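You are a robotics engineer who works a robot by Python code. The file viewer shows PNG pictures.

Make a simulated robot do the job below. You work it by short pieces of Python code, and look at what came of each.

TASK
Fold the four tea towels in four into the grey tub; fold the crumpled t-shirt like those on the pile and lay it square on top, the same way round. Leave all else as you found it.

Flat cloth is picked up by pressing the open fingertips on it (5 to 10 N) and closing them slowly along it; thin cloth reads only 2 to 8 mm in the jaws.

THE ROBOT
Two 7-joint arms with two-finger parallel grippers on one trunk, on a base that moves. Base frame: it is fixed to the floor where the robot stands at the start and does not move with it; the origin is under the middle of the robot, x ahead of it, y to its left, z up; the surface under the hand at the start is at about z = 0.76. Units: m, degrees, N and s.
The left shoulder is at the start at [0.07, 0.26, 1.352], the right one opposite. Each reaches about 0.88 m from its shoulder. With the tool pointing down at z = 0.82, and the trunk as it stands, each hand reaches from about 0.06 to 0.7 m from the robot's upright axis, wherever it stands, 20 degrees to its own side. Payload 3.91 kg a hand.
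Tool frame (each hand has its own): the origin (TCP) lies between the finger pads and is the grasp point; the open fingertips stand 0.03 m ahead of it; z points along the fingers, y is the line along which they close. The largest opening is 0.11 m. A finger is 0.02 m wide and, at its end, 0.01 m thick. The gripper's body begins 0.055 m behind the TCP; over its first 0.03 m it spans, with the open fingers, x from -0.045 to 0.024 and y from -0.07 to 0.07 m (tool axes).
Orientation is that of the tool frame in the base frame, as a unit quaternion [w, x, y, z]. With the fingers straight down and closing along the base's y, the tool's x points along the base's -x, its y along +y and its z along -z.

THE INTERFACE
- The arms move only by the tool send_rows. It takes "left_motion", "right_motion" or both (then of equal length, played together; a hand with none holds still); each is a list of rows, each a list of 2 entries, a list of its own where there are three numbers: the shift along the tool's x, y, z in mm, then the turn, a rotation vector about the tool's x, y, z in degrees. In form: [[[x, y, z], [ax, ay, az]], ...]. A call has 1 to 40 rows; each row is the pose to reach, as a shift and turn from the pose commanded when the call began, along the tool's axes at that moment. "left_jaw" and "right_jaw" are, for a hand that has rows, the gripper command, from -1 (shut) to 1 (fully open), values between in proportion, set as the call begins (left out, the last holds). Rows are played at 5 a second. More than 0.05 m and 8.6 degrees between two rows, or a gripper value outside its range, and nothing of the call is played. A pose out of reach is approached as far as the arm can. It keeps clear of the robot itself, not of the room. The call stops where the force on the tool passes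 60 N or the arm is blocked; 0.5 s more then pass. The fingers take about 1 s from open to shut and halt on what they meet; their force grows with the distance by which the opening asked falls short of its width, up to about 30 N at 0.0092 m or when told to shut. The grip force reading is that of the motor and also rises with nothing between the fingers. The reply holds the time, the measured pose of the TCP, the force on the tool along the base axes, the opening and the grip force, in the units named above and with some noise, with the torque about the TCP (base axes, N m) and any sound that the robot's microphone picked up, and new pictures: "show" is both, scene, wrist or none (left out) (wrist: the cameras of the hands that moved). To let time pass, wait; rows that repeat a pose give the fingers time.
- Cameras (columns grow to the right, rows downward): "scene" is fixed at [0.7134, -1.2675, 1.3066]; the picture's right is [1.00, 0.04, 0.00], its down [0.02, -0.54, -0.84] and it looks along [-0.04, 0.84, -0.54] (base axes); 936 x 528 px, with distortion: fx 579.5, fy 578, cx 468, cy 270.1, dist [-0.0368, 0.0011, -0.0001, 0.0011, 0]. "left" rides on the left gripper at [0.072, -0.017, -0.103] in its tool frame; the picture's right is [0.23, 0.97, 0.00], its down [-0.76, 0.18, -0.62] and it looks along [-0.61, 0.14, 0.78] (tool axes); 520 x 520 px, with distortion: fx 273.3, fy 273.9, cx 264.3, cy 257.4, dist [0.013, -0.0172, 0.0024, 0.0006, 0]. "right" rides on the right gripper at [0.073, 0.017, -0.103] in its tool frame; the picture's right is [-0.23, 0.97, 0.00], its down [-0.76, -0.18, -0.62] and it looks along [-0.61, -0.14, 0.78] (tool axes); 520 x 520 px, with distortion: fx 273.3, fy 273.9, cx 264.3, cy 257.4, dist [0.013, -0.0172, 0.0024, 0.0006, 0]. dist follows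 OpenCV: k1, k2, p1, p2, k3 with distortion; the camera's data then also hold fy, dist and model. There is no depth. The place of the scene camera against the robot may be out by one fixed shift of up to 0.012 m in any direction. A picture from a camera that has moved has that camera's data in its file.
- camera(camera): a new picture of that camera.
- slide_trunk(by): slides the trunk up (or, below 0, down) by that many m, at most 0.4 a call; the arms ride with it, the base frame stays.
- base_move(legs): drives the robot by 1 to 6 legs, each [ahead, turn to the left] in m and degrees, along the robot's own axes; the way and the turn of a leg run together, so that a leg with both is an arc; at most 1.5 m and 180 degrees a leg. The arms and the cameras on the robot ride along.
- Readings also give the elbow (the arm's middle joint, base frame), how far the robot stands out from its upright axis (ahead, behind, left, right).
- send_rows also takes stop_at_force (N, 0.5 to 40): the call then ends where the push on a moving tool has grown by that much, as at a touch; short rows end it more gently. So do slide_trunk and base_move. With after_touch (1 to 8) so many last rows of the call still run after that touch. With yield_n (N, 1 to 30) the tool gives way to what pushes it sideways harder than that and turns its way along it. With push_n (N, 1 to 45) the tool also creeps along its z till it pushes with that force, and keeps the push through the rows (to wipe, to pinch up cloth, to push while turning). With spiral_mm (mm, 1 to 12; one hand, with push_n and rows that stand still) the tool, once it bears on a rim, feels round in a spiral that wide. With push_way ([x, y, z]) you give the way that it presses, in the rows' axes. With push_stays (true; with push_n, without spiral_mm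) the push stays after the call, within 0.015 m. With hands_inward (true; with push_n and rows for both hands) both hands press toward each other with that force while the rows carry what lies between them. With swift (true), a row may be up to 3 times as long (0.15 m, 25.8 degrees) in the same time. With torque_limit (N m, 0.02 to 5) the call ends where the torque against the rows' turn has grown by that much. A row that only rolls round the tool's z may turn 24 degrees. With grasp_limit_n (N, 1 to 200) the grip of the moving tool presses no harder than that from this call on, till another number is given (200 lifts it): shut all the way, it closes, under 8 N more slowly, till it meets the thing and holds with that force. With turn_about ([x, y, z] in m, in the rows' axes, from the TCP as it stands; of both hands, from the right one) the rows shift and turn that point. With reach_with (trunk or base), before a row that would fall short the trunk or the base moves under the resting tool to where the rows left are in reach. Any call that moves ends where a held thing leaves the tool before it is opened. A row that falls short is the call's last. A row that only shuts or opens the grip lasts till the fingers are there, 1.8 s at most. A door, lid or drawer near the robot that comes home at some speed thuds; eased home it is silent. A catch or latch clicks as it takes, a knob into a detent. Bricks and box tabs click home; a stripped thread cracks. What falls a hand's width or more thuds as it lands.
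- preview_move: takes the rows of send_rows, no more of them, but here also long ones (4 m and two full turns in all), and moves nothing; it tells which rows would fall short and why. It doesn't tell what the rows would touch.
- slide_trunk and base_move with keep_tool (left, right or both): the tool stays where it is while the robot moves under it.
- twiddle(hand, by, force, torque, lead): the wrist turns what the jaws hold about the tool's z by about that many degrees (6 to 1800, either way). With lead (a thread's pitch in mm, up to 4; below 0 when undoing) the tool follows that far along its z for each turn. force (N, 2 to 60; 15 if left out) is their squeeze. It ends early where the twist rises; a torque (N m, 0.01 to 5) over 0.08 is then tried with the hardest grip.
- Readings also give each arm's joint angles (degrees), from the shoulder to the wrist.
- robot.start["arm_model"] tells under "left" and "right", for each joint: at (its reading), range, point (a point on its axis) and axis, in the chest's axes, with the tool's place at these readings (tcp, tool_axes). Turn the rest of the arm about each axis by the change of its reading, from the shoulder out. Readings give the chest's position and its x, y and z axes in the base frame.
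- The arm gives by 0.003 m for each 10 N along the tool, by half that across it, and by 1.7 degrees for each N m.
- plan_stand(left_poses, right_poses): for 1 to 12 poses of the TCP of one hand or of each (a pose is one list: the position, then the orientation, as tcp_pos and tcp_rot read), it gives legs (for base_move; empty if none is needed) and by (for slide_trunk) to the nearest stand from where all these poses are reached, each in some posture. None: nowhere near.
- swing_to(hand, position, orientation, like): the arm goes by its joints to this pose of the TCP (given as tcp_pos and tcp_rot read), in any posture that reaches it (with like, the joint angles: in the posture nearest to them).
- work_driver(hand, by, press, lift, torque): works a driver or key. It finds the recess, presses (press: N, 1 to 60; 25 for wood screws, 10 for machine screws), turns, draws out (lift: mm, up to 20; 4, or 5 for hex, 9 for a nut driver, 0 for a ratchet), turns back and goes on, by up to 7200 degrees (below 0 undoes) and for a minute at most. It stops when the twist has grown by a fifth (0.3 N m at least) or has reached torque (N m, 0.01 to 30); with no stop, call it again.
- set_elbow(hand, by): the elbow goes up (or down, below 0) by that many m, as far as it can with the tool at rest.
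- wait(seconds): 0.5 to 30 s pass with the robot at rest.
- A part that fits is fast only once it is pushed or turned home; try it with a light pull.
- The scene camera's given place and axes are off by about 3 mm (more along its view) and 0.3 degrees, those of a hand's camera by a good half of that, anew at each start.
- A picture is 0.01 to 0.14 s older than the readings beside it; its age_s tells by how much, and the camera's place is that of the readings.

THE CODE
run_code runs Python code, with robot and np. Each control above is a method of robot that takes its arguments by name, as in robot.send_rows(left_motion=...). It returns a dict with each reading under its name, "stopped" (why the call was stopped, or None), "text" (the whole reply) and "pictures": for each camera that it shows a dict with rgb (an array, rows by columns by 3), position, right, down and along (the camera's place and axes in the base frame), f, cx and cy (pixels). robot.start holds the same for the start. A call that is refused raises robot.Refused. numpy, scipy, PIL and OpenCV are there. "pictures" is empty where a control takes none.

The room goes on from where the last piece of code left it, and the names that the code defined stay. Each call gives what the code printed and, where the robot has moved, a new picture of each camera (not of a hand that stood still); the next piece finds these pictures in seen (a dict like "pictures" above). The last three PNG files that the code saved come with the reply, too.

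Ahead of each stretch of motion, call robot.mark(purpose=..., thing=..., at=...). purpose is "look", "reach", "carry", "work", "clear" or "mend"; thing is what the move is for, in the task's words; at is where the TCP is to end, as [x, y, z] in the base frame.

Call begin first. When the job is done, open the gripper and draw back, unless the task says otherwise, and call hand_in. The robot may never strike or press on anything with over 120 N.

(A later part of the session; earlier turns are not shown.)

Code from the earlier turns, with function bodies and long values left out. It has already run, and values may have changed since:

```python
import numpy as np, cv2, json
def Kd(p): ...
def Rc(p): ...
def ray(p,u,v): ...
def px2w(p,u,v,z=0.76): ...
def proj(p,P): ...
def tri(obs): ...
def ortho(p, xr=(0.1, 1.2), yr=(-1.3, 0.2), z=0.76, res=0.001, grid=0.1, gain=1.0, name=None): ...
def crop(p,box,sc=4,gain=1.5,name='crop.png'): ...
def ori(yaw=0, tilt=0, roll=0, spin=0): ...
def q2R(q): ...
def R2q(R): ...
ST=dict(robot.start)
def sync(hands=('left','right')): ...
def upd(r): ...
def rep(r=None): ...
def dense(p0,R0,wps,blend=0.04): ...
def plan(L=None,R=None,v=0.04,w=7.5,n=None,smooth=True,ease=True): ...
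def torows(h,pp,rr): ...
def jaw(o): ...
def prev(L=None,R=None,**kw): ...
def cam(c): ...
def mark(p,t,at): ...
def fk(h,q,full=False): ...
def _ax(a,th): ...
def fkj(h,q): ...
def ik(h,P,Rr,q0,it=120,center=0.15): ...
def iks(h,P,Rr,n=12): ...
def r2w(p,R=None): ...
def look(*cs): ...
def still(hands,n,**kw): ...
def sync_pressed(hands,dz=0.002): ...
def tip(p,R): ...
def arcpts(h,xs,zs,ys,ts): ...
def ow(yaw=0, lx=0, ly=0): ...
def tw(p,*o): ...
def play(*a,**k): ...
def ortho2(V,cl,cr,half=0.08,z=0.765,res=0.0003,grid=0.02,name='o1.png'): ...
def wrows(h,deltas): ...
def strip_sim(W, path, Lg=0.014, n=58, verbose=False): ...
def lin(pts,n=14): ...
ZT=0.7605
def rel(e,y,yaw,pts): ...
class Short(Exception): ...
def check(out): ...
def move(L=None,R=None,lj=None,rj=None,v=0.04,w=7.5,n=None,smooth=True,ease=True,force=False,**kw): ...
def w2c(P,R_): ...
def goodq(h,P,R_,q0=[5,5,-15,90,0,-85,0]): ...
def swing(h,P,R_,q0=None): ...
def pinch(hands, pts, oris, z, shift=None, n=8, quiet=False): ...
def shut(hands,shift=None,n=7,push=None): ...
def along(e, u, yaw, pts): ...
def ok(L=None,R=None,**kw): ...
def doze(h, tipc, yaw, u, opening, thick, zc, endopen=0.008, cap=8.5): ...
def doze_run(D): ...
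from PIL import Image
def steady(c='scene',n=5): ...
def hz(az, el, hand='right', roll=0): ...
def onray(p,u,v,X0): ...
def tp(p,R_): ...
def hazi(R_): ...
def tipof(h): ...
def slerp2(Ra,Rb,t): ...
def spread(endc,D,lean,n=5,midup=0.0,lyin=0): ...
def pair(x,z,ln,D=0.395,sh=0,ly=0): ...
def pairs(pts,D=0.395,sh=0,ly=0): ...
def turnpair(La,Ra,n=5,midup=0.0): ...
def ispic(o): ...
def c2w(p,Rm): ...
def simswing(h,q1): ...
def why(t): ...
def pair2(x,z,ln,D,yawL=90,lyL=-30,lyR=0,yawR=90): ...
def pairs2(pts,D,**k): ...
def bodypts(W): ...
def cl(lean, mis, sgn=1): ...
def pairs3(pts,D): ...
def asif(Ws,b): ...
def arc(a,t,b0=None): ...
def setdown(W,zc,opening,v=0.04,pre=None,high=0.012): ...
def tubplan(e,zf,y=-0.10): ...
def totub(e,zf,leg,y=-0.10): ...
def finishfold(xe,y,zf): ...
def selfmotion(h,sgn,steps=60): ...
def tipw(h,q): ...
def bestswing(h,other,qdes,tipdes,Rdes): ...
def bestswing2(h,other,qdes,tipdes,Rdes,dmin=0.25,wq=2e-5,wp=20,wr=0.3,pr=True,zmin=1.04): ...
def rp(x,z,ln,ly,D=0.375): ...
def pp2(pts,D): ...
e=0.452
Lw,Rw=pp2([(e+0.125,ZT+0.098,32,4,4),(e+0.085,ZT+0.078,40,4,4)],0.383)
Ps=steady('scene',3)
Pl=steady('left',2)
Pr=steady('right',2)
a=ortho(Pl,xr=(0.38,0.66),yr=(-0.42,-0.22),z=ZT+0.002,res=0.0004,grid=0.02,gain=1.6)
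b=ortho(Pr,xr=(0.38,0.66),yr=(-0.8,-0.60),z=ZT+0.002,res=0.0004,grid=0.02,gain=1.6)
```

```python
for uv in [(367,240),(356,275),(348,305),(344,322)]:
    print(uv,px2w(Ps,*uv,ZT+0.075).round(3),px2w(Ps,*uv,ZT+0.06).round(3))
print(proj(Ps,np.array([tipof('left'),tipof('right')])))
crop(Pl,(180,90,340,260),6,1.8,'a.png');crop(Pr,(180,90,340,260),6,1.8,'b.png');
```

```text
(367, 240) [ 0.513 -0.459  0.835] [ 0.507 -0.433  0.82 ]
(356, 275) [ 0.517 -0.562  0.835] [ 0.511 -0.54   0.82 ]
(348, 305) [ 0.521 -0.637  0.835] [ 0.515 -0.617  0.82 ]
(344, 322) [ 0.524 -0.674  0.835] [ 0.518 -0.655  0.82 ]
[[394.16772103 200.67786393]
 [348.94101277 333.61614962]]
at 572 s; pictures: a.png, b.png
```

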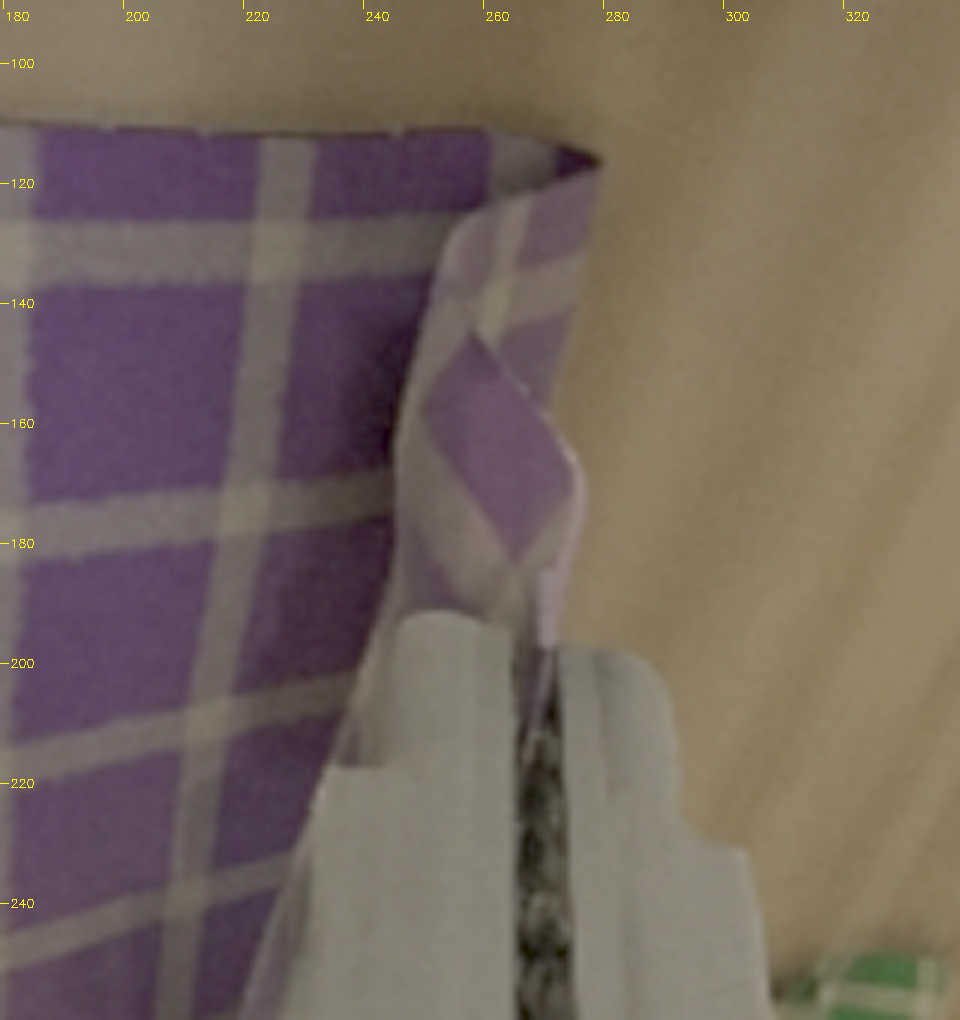

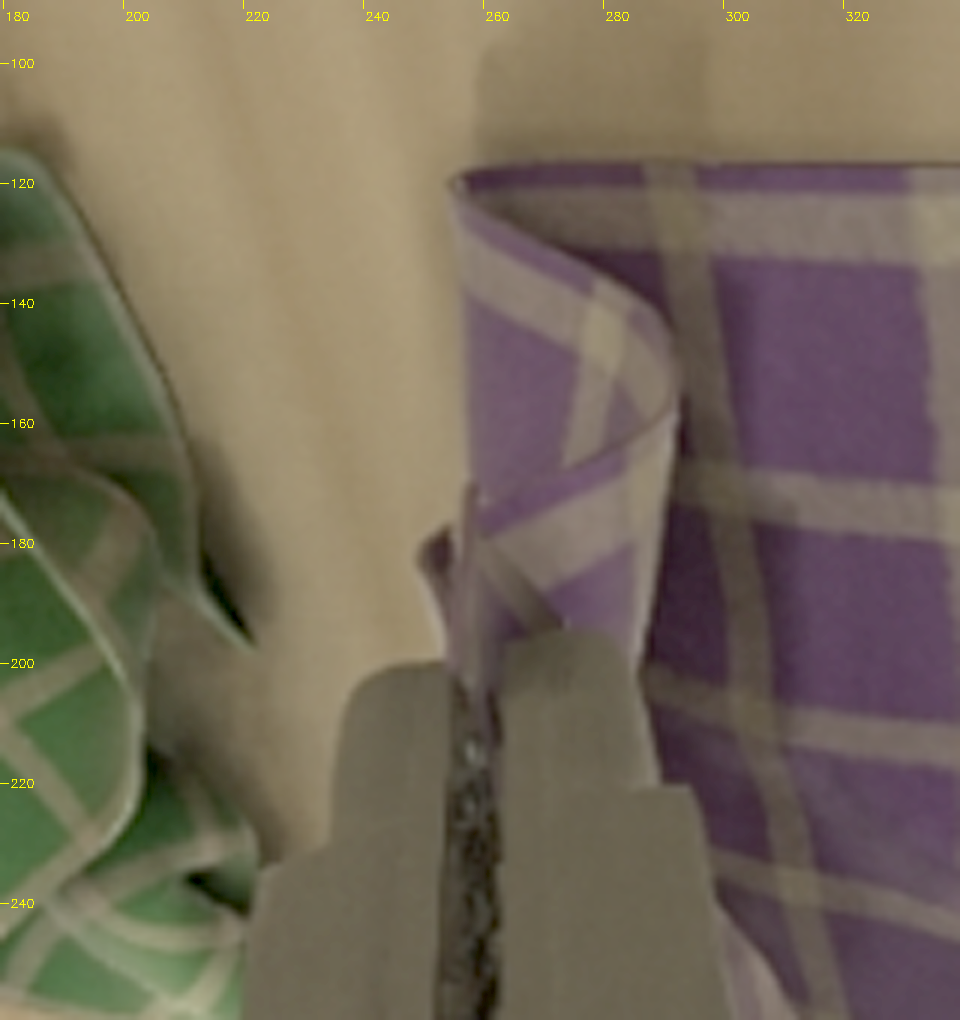

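```python
def LR(dx,z,ln,D=0.385,eL=0.448,eR=0.455,y=-0.509): return tw([eL+dx,y+D/2,z],-90,ln,-4),tw([eR+dx,y-D/2,z],90,ln,4)
W=[LR(0.05,ZT+0.05,45),LR(0.014,ZT+0.015,48,0.387)]
mark('work','purple tea towel',W[-1][1][0])
move(L=[w[0] for w in W],R=[w[1] for w in W],v=0.02,quiet=True)
Ps=steady('scene',2);crop(Ps,(230,180,480,420),4,1.8,'b.png')
mark('clear','purple tea towel',LR(-0.04,ZT+0.06,40)[1][0])
still(('left','right'),2,left_jaw=jaw(0.014),right_jaw=jaw(0.014))
W=[LR(-0.008,ZT+0.016,48,0.39),LR(-0.032,ZT+0.022,46,0.395),LR(-0.03,ZT+0.07,32,0.40)]
move(L=[w[0] for w in W],R=[w[1] for w in W],v=0.025)
Ps=steady('scene',3);Pl=steady('left',2);Pr=steady('right',2)
a=ortho(Pl,xr=(0.38,0.66),yr=(-0.42,-0.22),z=ZT+0.003,res=0.0004,grid=0.02,gain=1.6)
b=ortho(Pr,xr=(0.38,0.66),yr=(-0.8,-0.60),z=ZT+0.003,res=0.0004,grid=0.02,gain=1.6)
Image.fromarray(np.hstack([a,b])).save('a.png');crop(Ps,(230,180,480,420),4,1.8,'c.png')
```

```text
t 576.3 stopped None base [0.0115, -0.3988, -0.4] chest z 1.4223
  left [ 0.4013 -0.307   0.8567] z [ 0.53 -0.07 -0.85] F [0.2, 0.5, 0.1] open 0.0135 g 0.1 q [16.5, 23.0, -80.4, 100.5, 32.1, -68.8, -38.8] el [0.19, -0.02, 1.078]
  right [ 0.4079 -0.712   0.857 ] z [ 0.53  0.07 -0.84] F [0.1, 0.3, -0.2] open 0.0139 g 0.1 q [-3.5, 44.0, -40.1, 105.5, -7.9, -47.7, -26.5] el [0.085, -0.907, 1.135]
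at 576 s; pictures: scene, right, left, b.png, a.png, c.png
```

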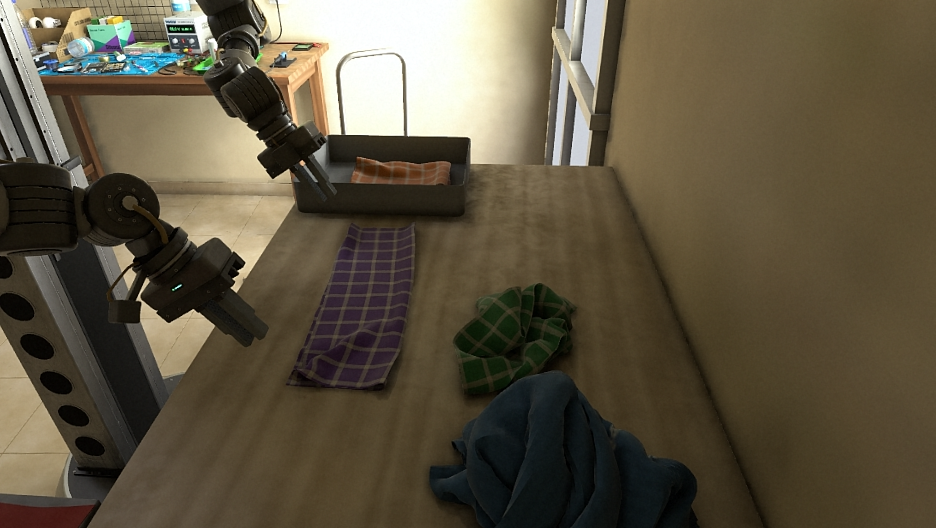

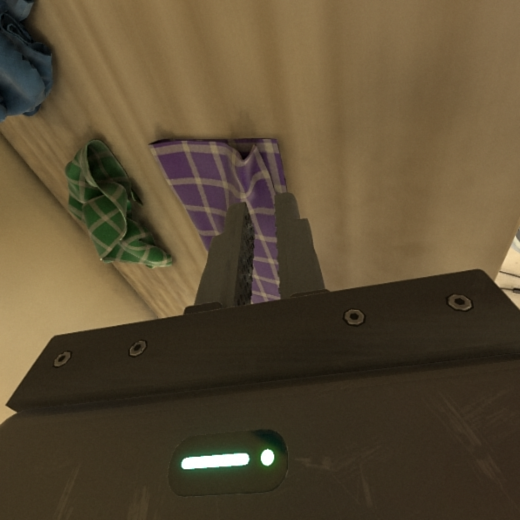

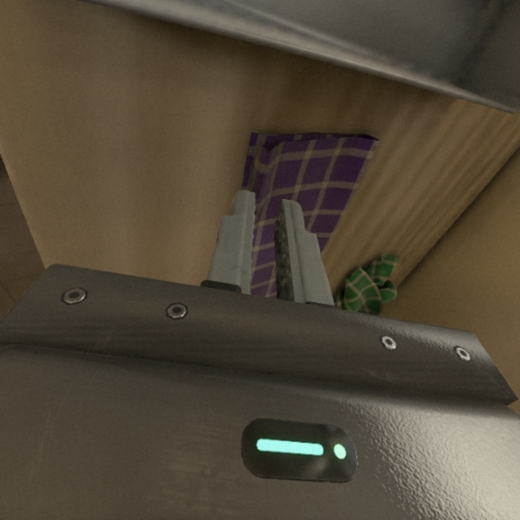

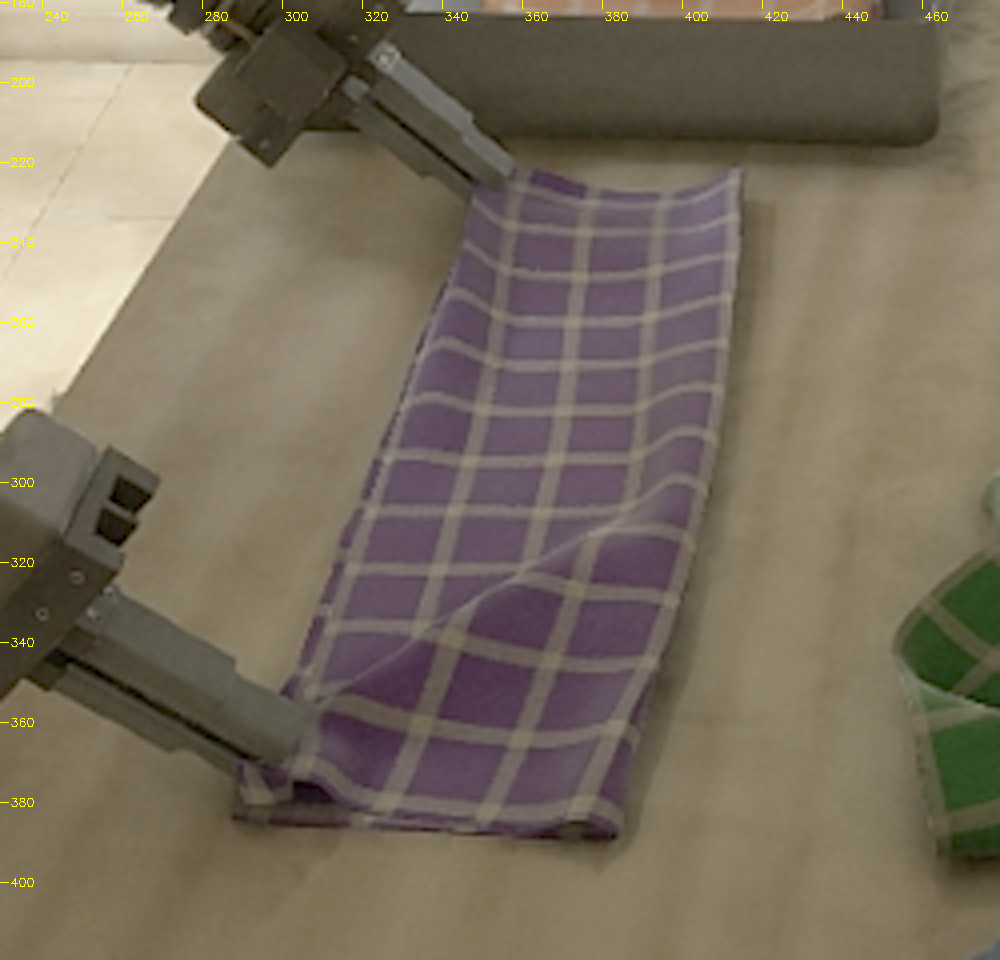

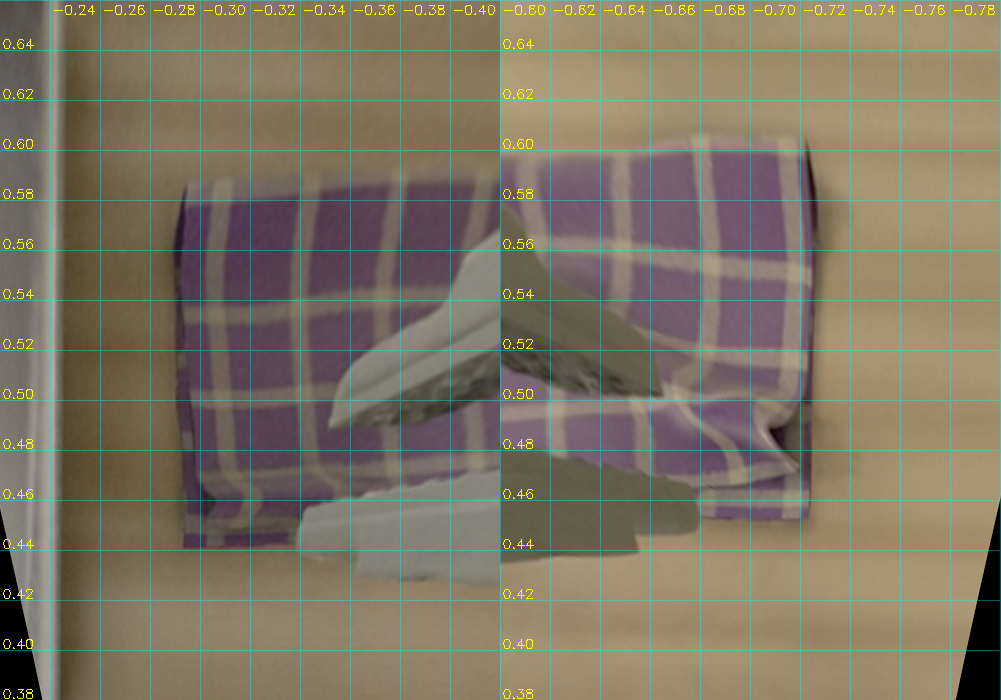

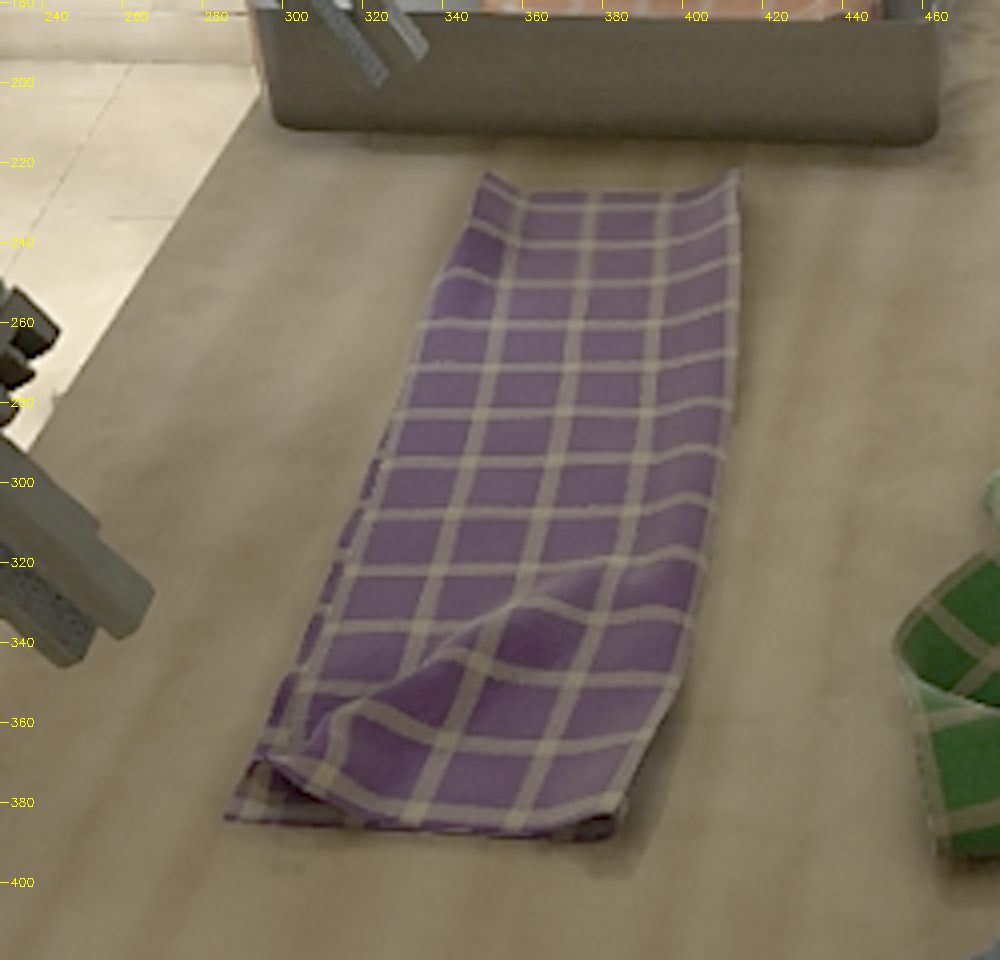

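```python
cL=(0.507,-0.307);cR=(0.521,-0.709)
mark('reach','purple tea towel',[cR[0],cR[1],0.7878])
Lw=[tw([0.47,-0.32,ZT+0.085],-50,12,-2),tw([cL[0],cL[1],ZT+0.04],0,0,-3)];Rw=[tw([0.48,-0.705,ZT+0.085],50,12,2),tw([cR[0],cR[1],ZT+0.04],0,0,3)]
move(L=Lw,R=Rw,lj=0.04,rj=0.04,v=0.04,quiet=True)
print(ST['left_opening'],ST['right_opening'])
Pl=steady('left',2);Pr=steady('right',2)
a=ortho(Pl,xr=(0.42,0.62),yr=(-0.38,-0.24),z=ZT+0.002,res=0.0003,grid=0.02,gain=1.6)
b=ortho(Pr,xr=(0.42,0.62),yr=(-0.78,-0.64),z=ZT+0.002,res=0.0003,grid=0.02,gain=1.6)
Image.fromarray(np.hstack([a,b])).save('a.png')
```

```text
0.0405 0.0399
at 580 s; pictures: scene, right, left, a.png
```

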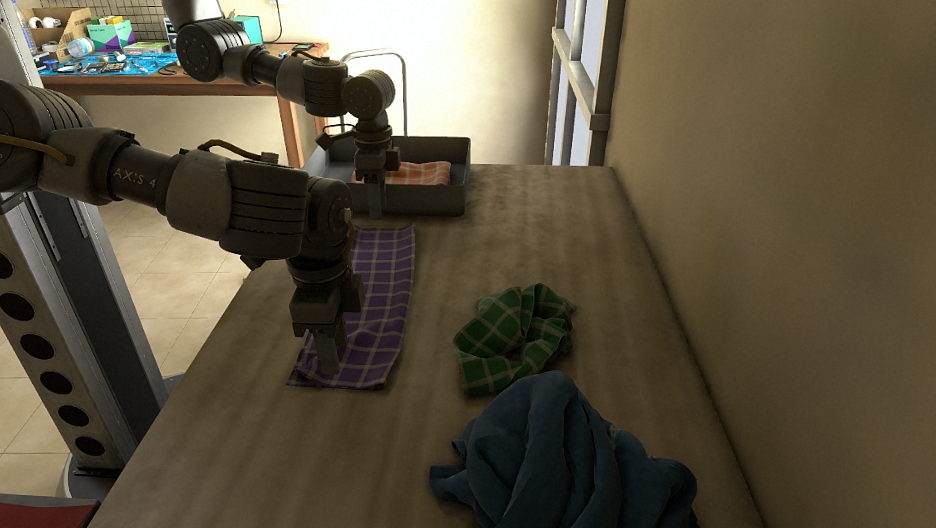

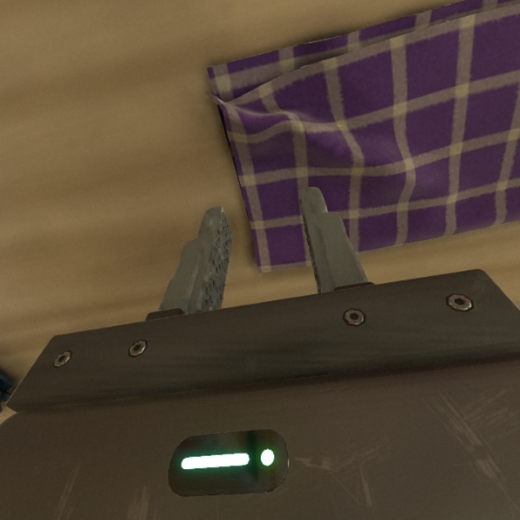

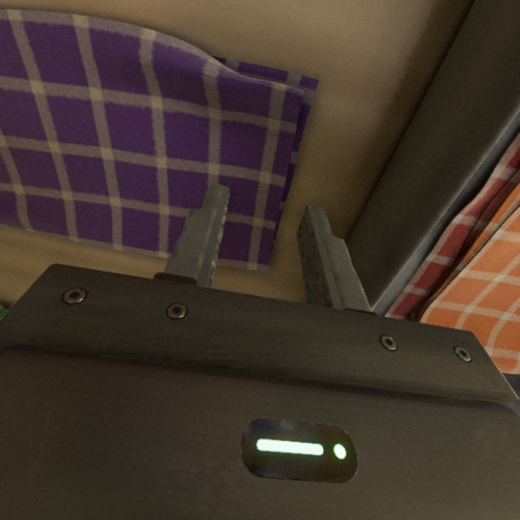

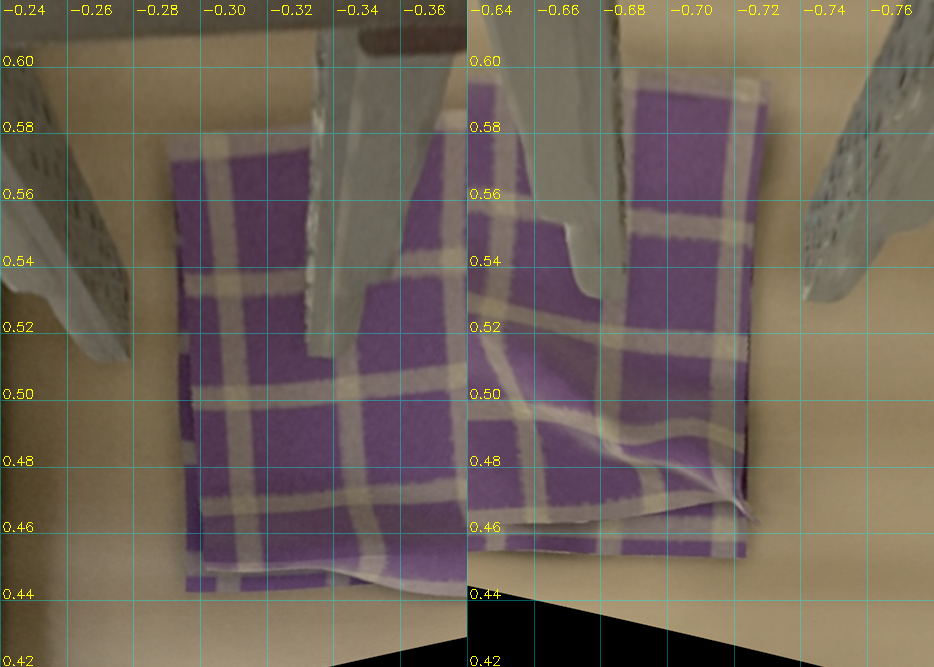

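```python
cL=(0.505,-0.3085);cR=(0.519,-0.7095)
o=setdown({'left':(cL,0,(0,-1),0.003),'right':(cR,0,(0,1),0.0024)},0.7878,0.04)
```

```text
down left z 0.7913 Fz 5.9 centre of pressure toward inner finger -0.024 lean 3.0
  down right z 0.7915 Fz 6.8 centre of pressure toward inner finger -0.023 lean 2.5
at 582 s; pictures: scene, right, left
```

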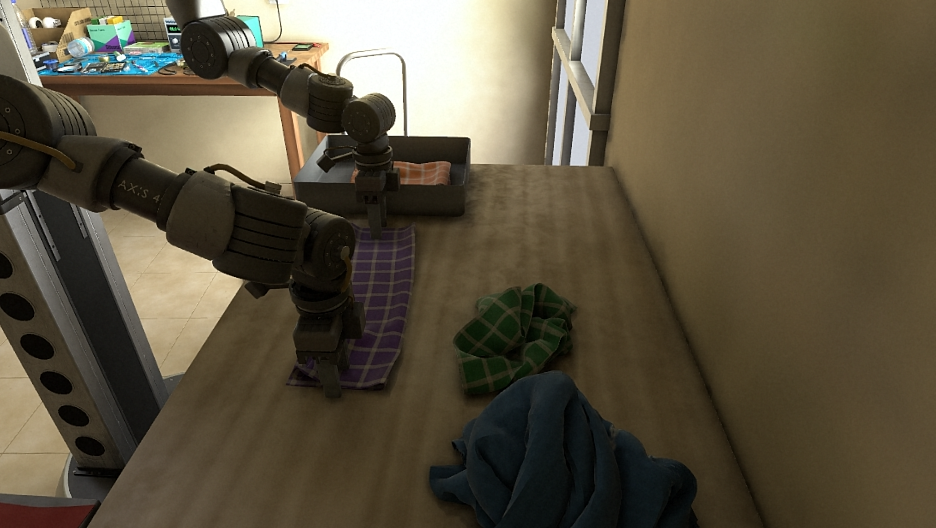

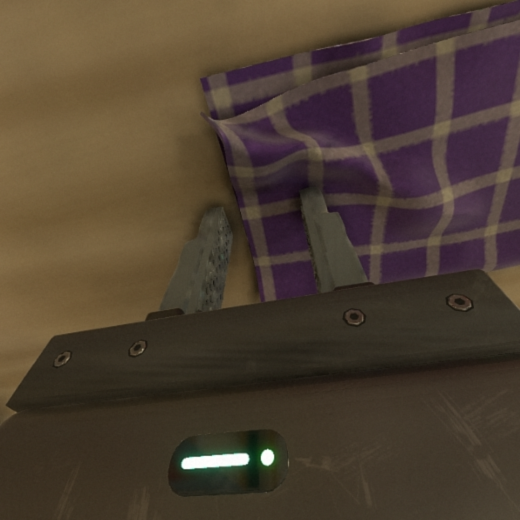

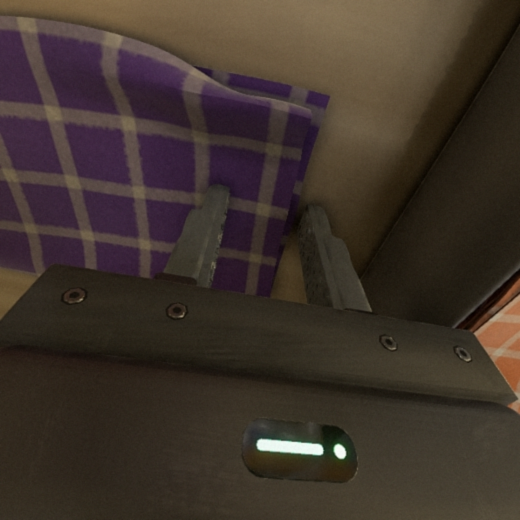

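```python
mark('work','purple tea towel',[cR[0],cR[1]+0.018,0.7878])
doze_run({'left':doze('left',cL,0,(0,-1),0.04,0.0026,0.7878,endopen=0.005),'right':doze('right',cR,0,(0,1),0.04,0.0022,0.7878,endopen=0.005)})
a,b=tipof('left'),tipof('right');print(a,b)
mark('carry','purple tea towel',[b[0],b[1],0.87])
Lw=[tw([a[0],a[1]+0.002,ZT+0.03],0,0,-10),tw([a[0],a[1]+0.004,ZT+0.08],0,0,-15)];Rw=[tw([b[0],b[1]-0.002,ZT+0.03],0,0,10),tw([b[0],b[1]-0.004,ZT+0.08],0,0,15)]
move(L=Lw,R=Rw,lj=0,rj=0,v=0.025,grasp_limit_n=200)
Ps=steady('scene',3);crop(Ps,(230,140,480,400),4,1.8,'a.png')
```

```text
shut {'left': (0.007, 21.3, 10.8), 'right': (0.0029, 11.5, 6.5)}
[ 0.505      -0.326       0.75812952] [ 0.519      -0.692       0.75811755]
t 588.6 stopped None base [0.0116, -0.3988, -0.4] chest z 1.4224
  left [ 0.5042 -0.3148  0.8707] z [-0.   -0.25 -0.97] F [0.0, 0.9, -0.5] open 0.0029 g 8.9 q [19.7, -9.9, 6.3, 68.9, -64.1, -86.4, 61.7] el [0.237, -0.201, 1.081]
  right [ 0.5183 -0.7046  0.8704] z [ 0.    0.26 -0.97] F [0.2, 0.3, -0.2] open 0.0029 g 11.6 q [31.0, 24.8, -18.5, 58.8, -82.8, -44.5, 84.9] el [0.283, -0.81, 1.14]
at 589 s; pictures: scene, right, left, a.png
```

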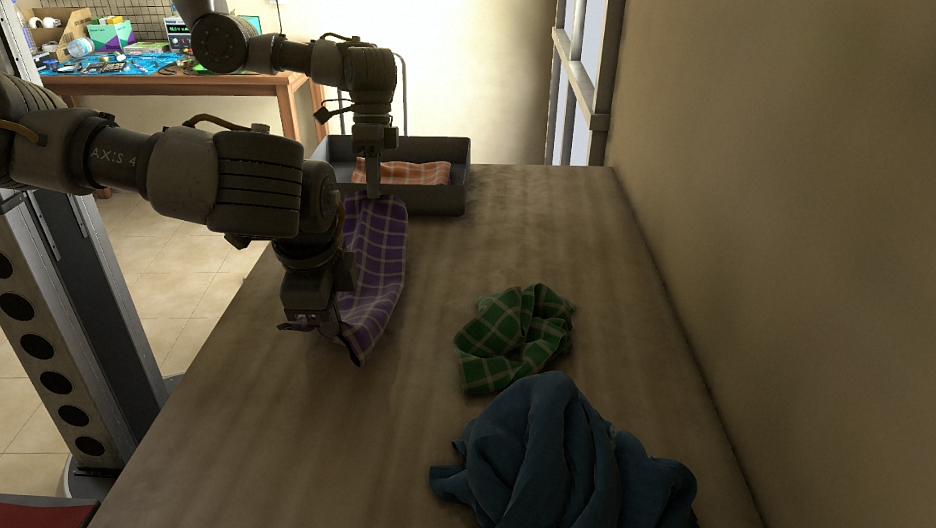

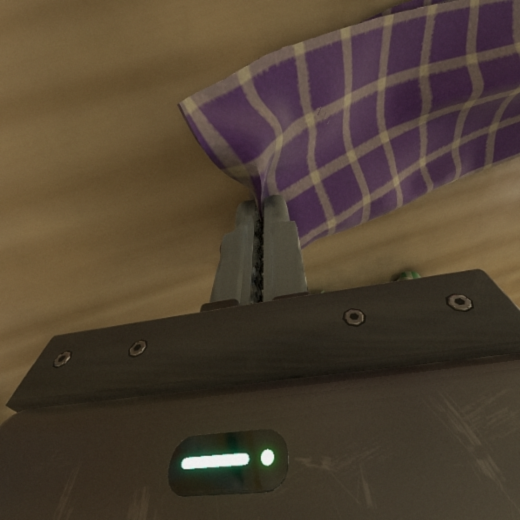

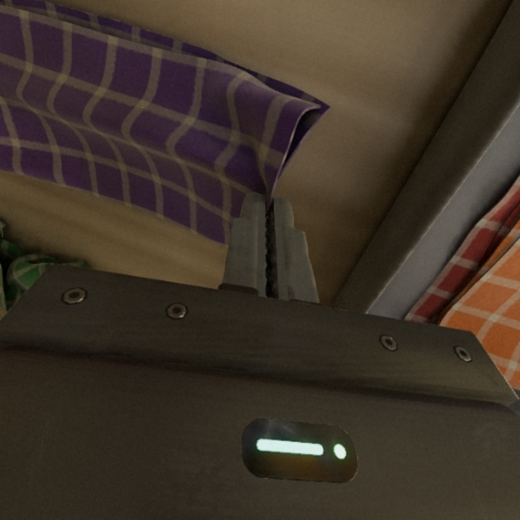

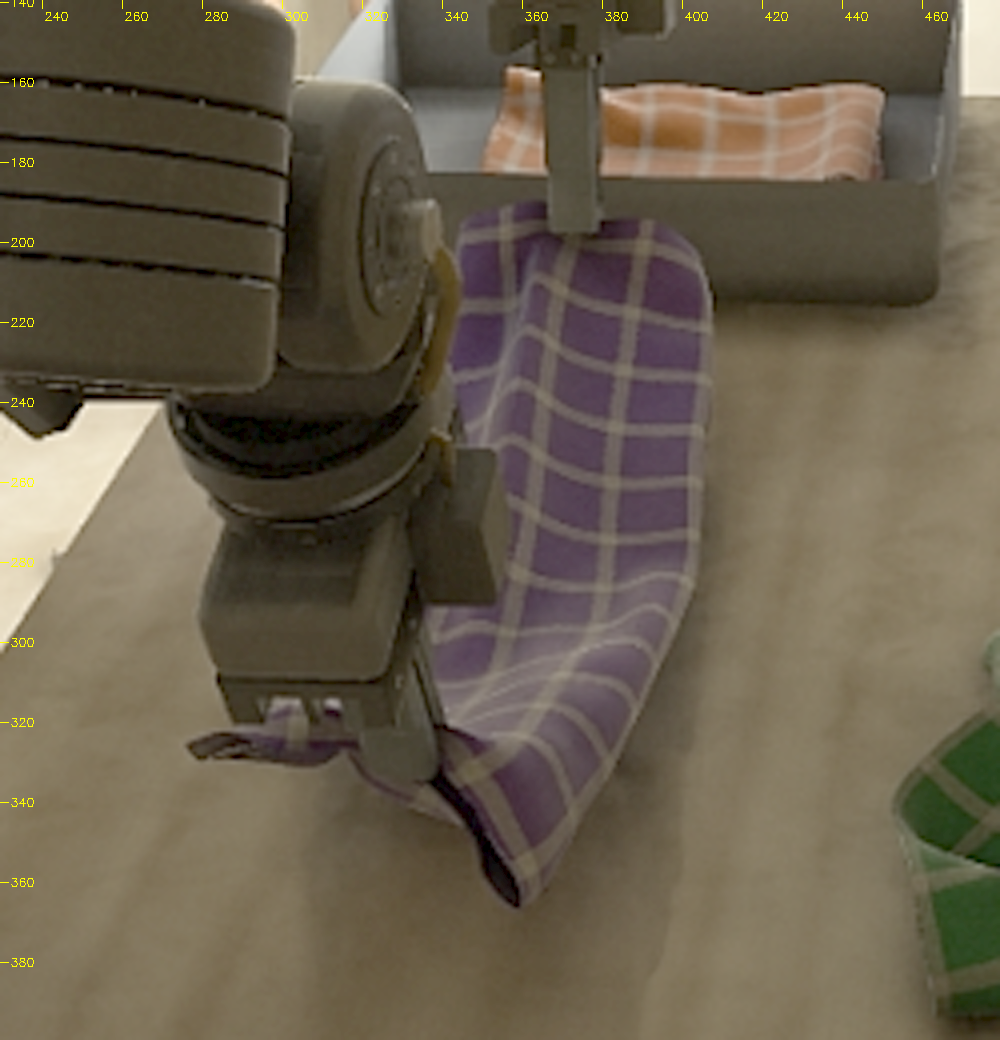

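```python
zf=0.785
for leg in [(0.0,49),(0.02,49),(0.02,55),(0.0,55),(0.02,42),(-0.03,49)]:
    print(leg,np.round(arc(*leg),3));o=totub(0.417,zf,leg)
```

```text
(0.0, 49) [ 1.20e-02 -3.99e-01  4.86e+01]
every row is in reach
(0.02, 49) [ 2.90e-02 -3.91e-01  4.86e+01]
every row is in reach
(0.02, 55) [ 2.90e-02 -3.90e-01  5.46e+01]
left hand would fall short: row 11 (row 11: the arm would meet the robot's body
(0.0, 55) [ 1.20e-02 -3.99e-01  5.46e+01]
left hand would fall short: row 11, 12 (row 11: the arm would meet the robot's body
(0.02, 42) [ 3.00e-02 -3.92e-01  4.16e+01]
every row is in reach
(-0.03, 49) [-1.50e-02 -4.11e-01  4.86e+01]
left hand would fall short: row 12 (row 12: the arm would meet the robot's body
at 589 s; pictures: scene
```

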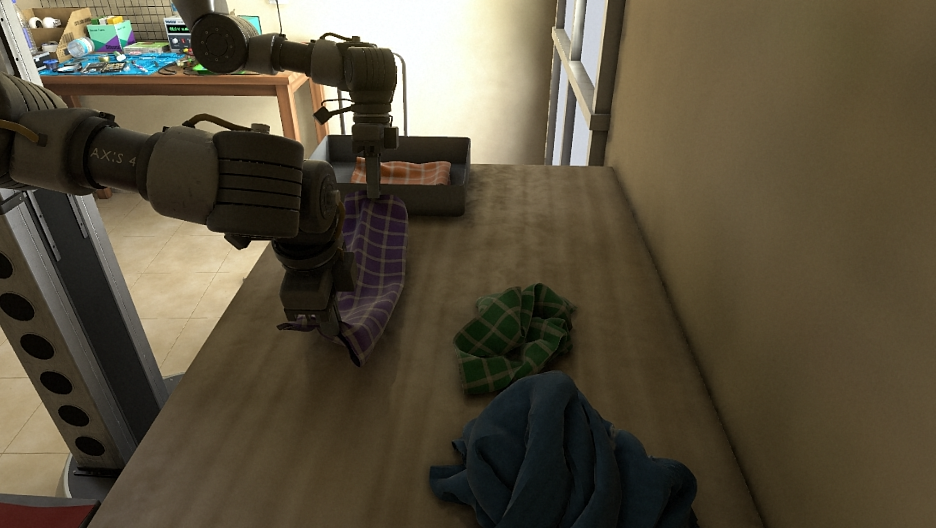

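```python
leg=(0.02,45);o,Lw,Rw,L,R,L2,R2=totub(0.417,zf,leg)
assert o
mark('carry','purple tea towel',L[-1][0])
move(L=Lw,R=Rw,v=0.035,quiet=True)
r=upd(robot.base_move(legs=[list(leg)]));sync();print(r['stopped'],r['robot x, y, heading'],tipof('left'),tipof('right'))
Pl=steady('left',2)
ortho(Pl,xr=(0.30,0.70),yr=(-0.25,0.05),z=zf,res=0.0005,grid=0.02,gain=1.6,name='a.png')
Ps=steady('scene',2);crop(Ps,(240,20,560,240),3,2.0,'b.png')
```

```text
every row is in reach
None [0.0288, -0.388, 45.5] [ 0.38857047 -0.0961873   0.93540076] [ 0.7487443  -0.09240687  0.99081696]
at 595 s; pictures: scene, right, left, a.png, b.png
```

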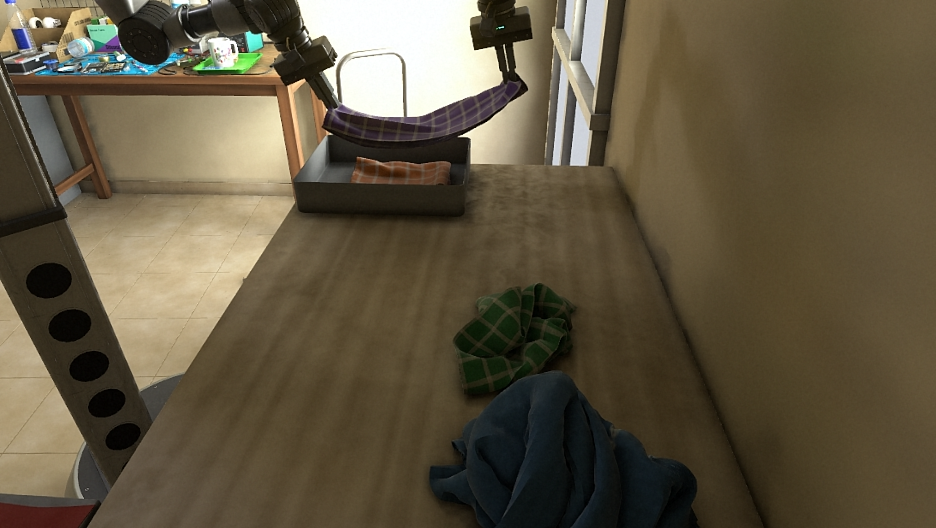

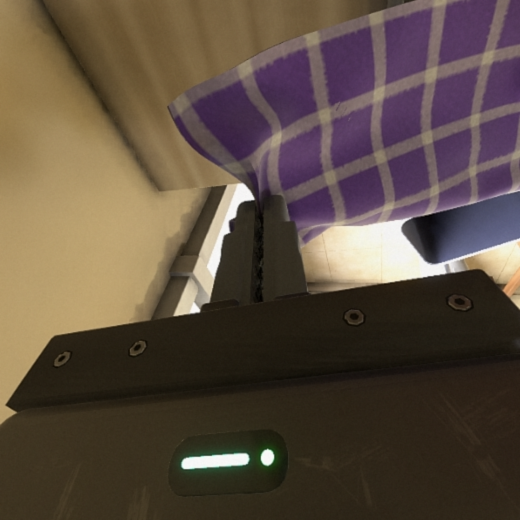

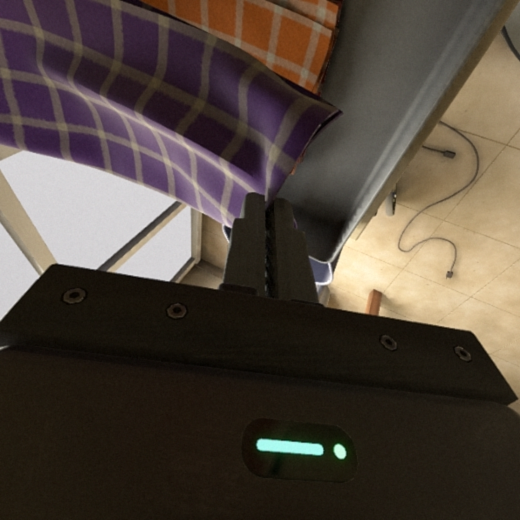

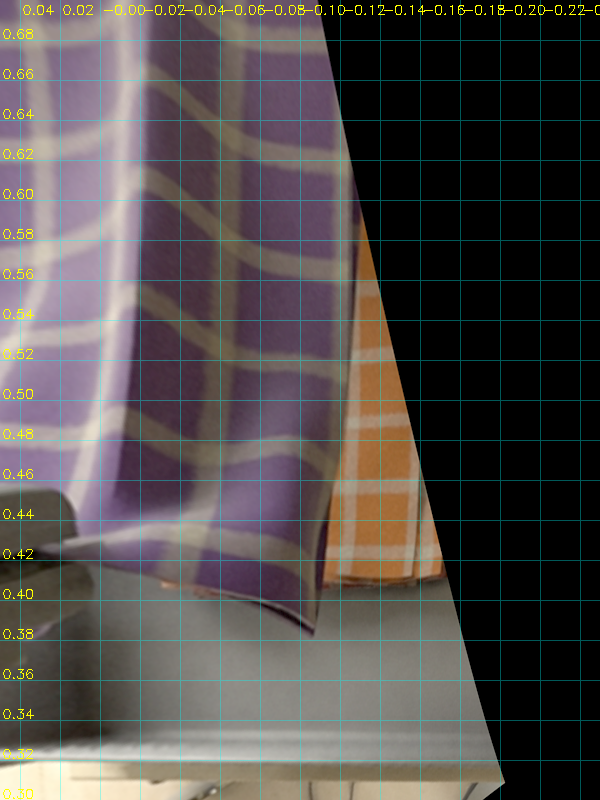

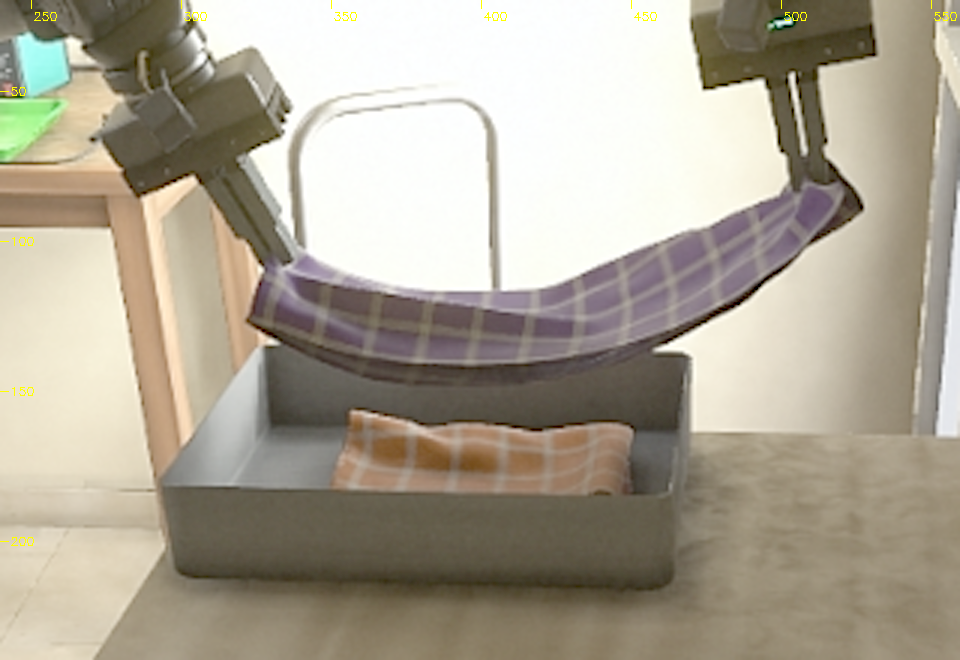

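```python
move(L=L[1:],R=R[1:],v=0.025)
Pl=steady('left',2)
ortho(Pl,xr=(0.34,0.60),yr=(-0.23,0.03),z=zf+0.003,res=0.0004,grid=0.02,gain=1.6,name='a.png')
Ps=steady('scene',2);crop(Ps,(280,40,540,230),4,2.0,'b.png')
```

```text
t 597.2 stopped None base [0.0288, -0.388, 45.5] chest z 1.4214
  left [ 0.4244 -0.0992  0.8248] z [ 0.35 -0.   -0.94] F [-0.6, 0.7, 0.2] open 0.0029 g 8.7 q [29.5, -5.0, -56.1, 56.6, -29.9, -53.0, 129.7] el [0.075, -0.058, 1.104]
  right [ 0.6924 -0.1029  1.0146] z [ 0.14  0.09 -0.99] F [0.1, 0.2, 0.0] open 0.0029 g 10.1 q [66.6, 18.8, -59.7, 43.9, -78.2, -35.6, 58.6] el [0.573, -0.348, 1.29]
at 597 s; pictures: scene, right, left, a.png, b.png
```

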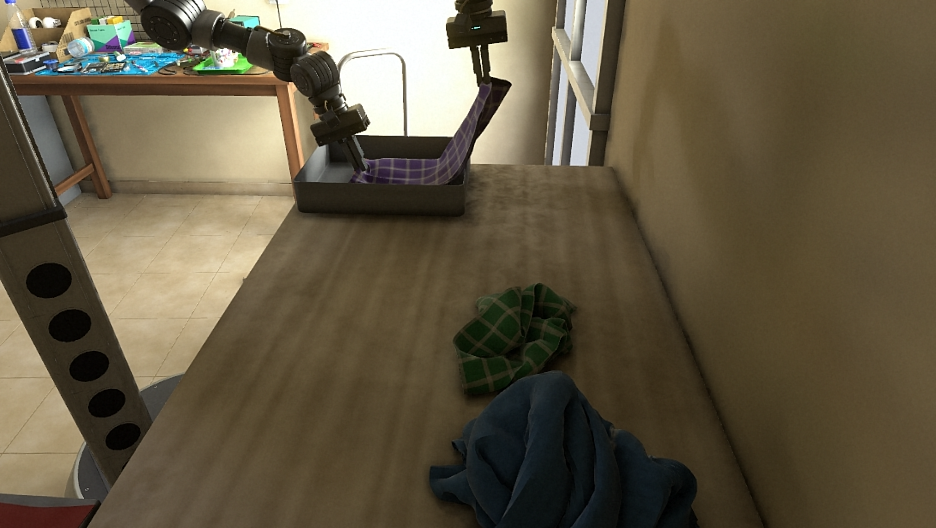

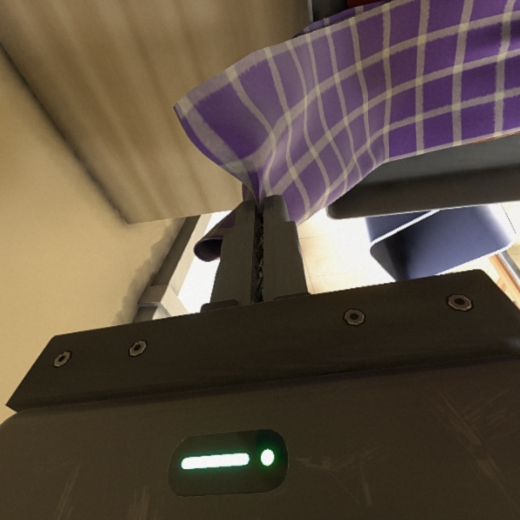

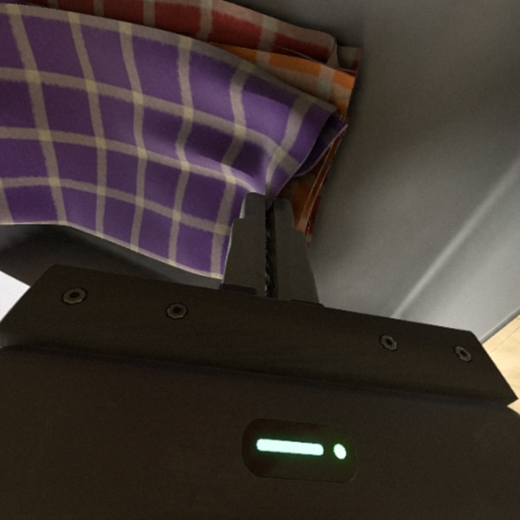

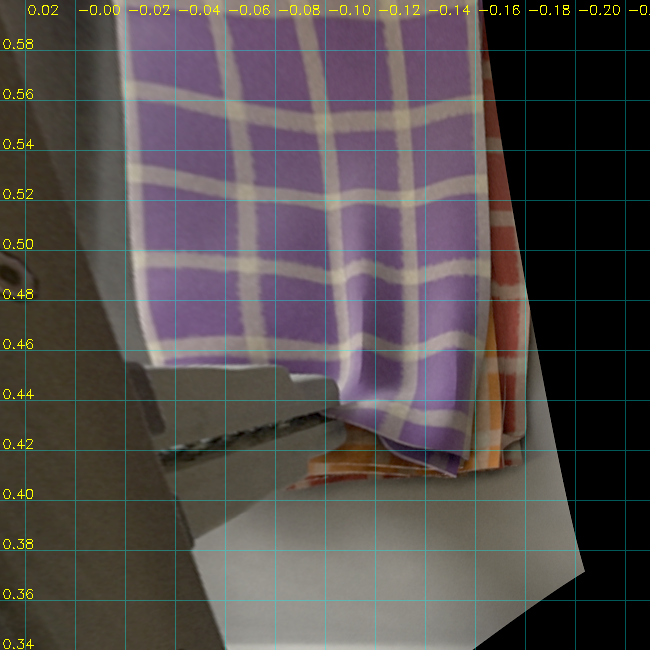

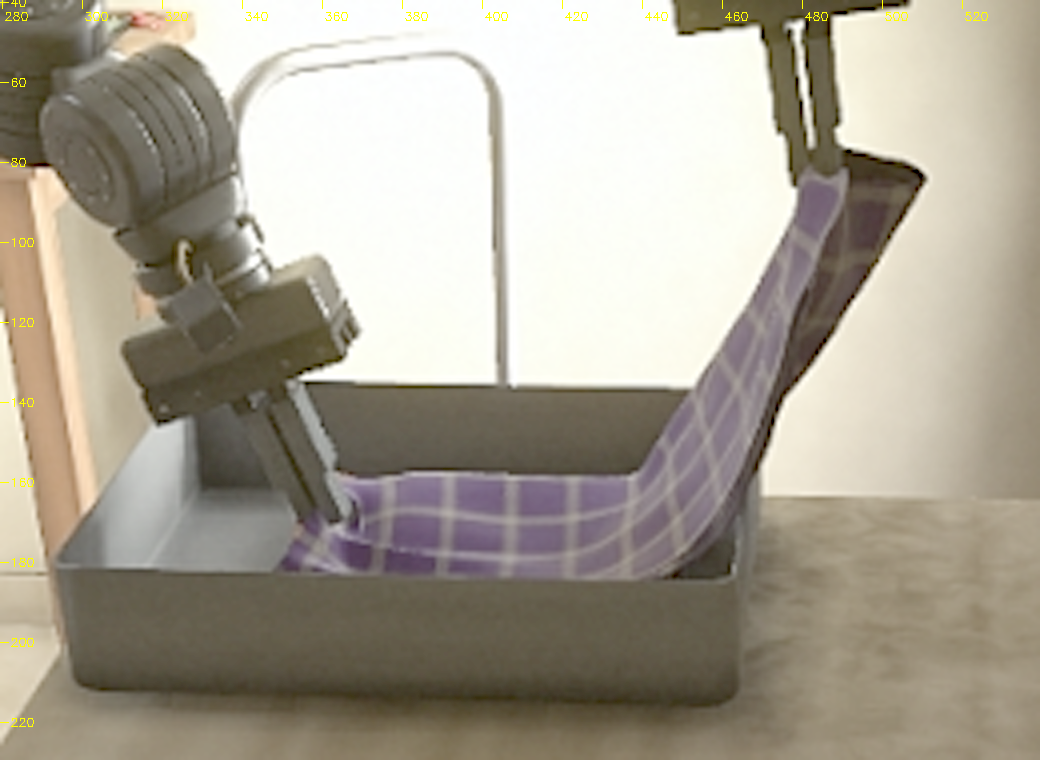

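```python
e=0.417
mark('clear','purple tea towel',L2[-1][0])
still(('left',),2,left_jaw=jaw(0.016))
move(L=L2,v=0.03,quiet=True)
Rw=[tw([e+0.245,-0.10,zf+0.175],90,18),tw([e+0.16,-0.10,zf+0.14],90,32),tw([e+0.095,-0.10,zf+0.088],90,44)]
mark('work','purple tea towel',Rw[-1][0])
move(R=Rw,v=0.025)
Pr=steady('right',2)
ortho(Pr,xr=(0.34,0.68),yr=(-0.23,0.03),z=zf+0.005,res=0.0004,grid=0.02,gain=1.6,name='a.png')
Ps=steady('scene',2);crop(Ps,(280,40,540,230),4,2.0,'b.png')
```

```text
t 603.5 stopped None base [0.0288, -0.388, 45.5] chest z 1.4214
  left [ 0.2418 -0.02    0.9426] z [ 0.17  0.34 -0.92] F [-0.4, -0.1, -0.2] open 0.016 g 0.0 q [5.7, 0.7, -22.7, 107.9, -65.1, -102.9, 115.3] el [-0.056, -0.116, 1.048]
  right [ 0.4906 -0.0992  0.8952] z [ 0.7   0.   -0.72] F [0.1, 0.3, 0.1] open 0.0029 g 10.6 q [59.4, -6.3, -110.9, 56.4, -83.4, -56.5, 124.8] el [0.435, -0.25, 1.222]
at 604 s; pictures: scene, right, left, a.png, b.png
```

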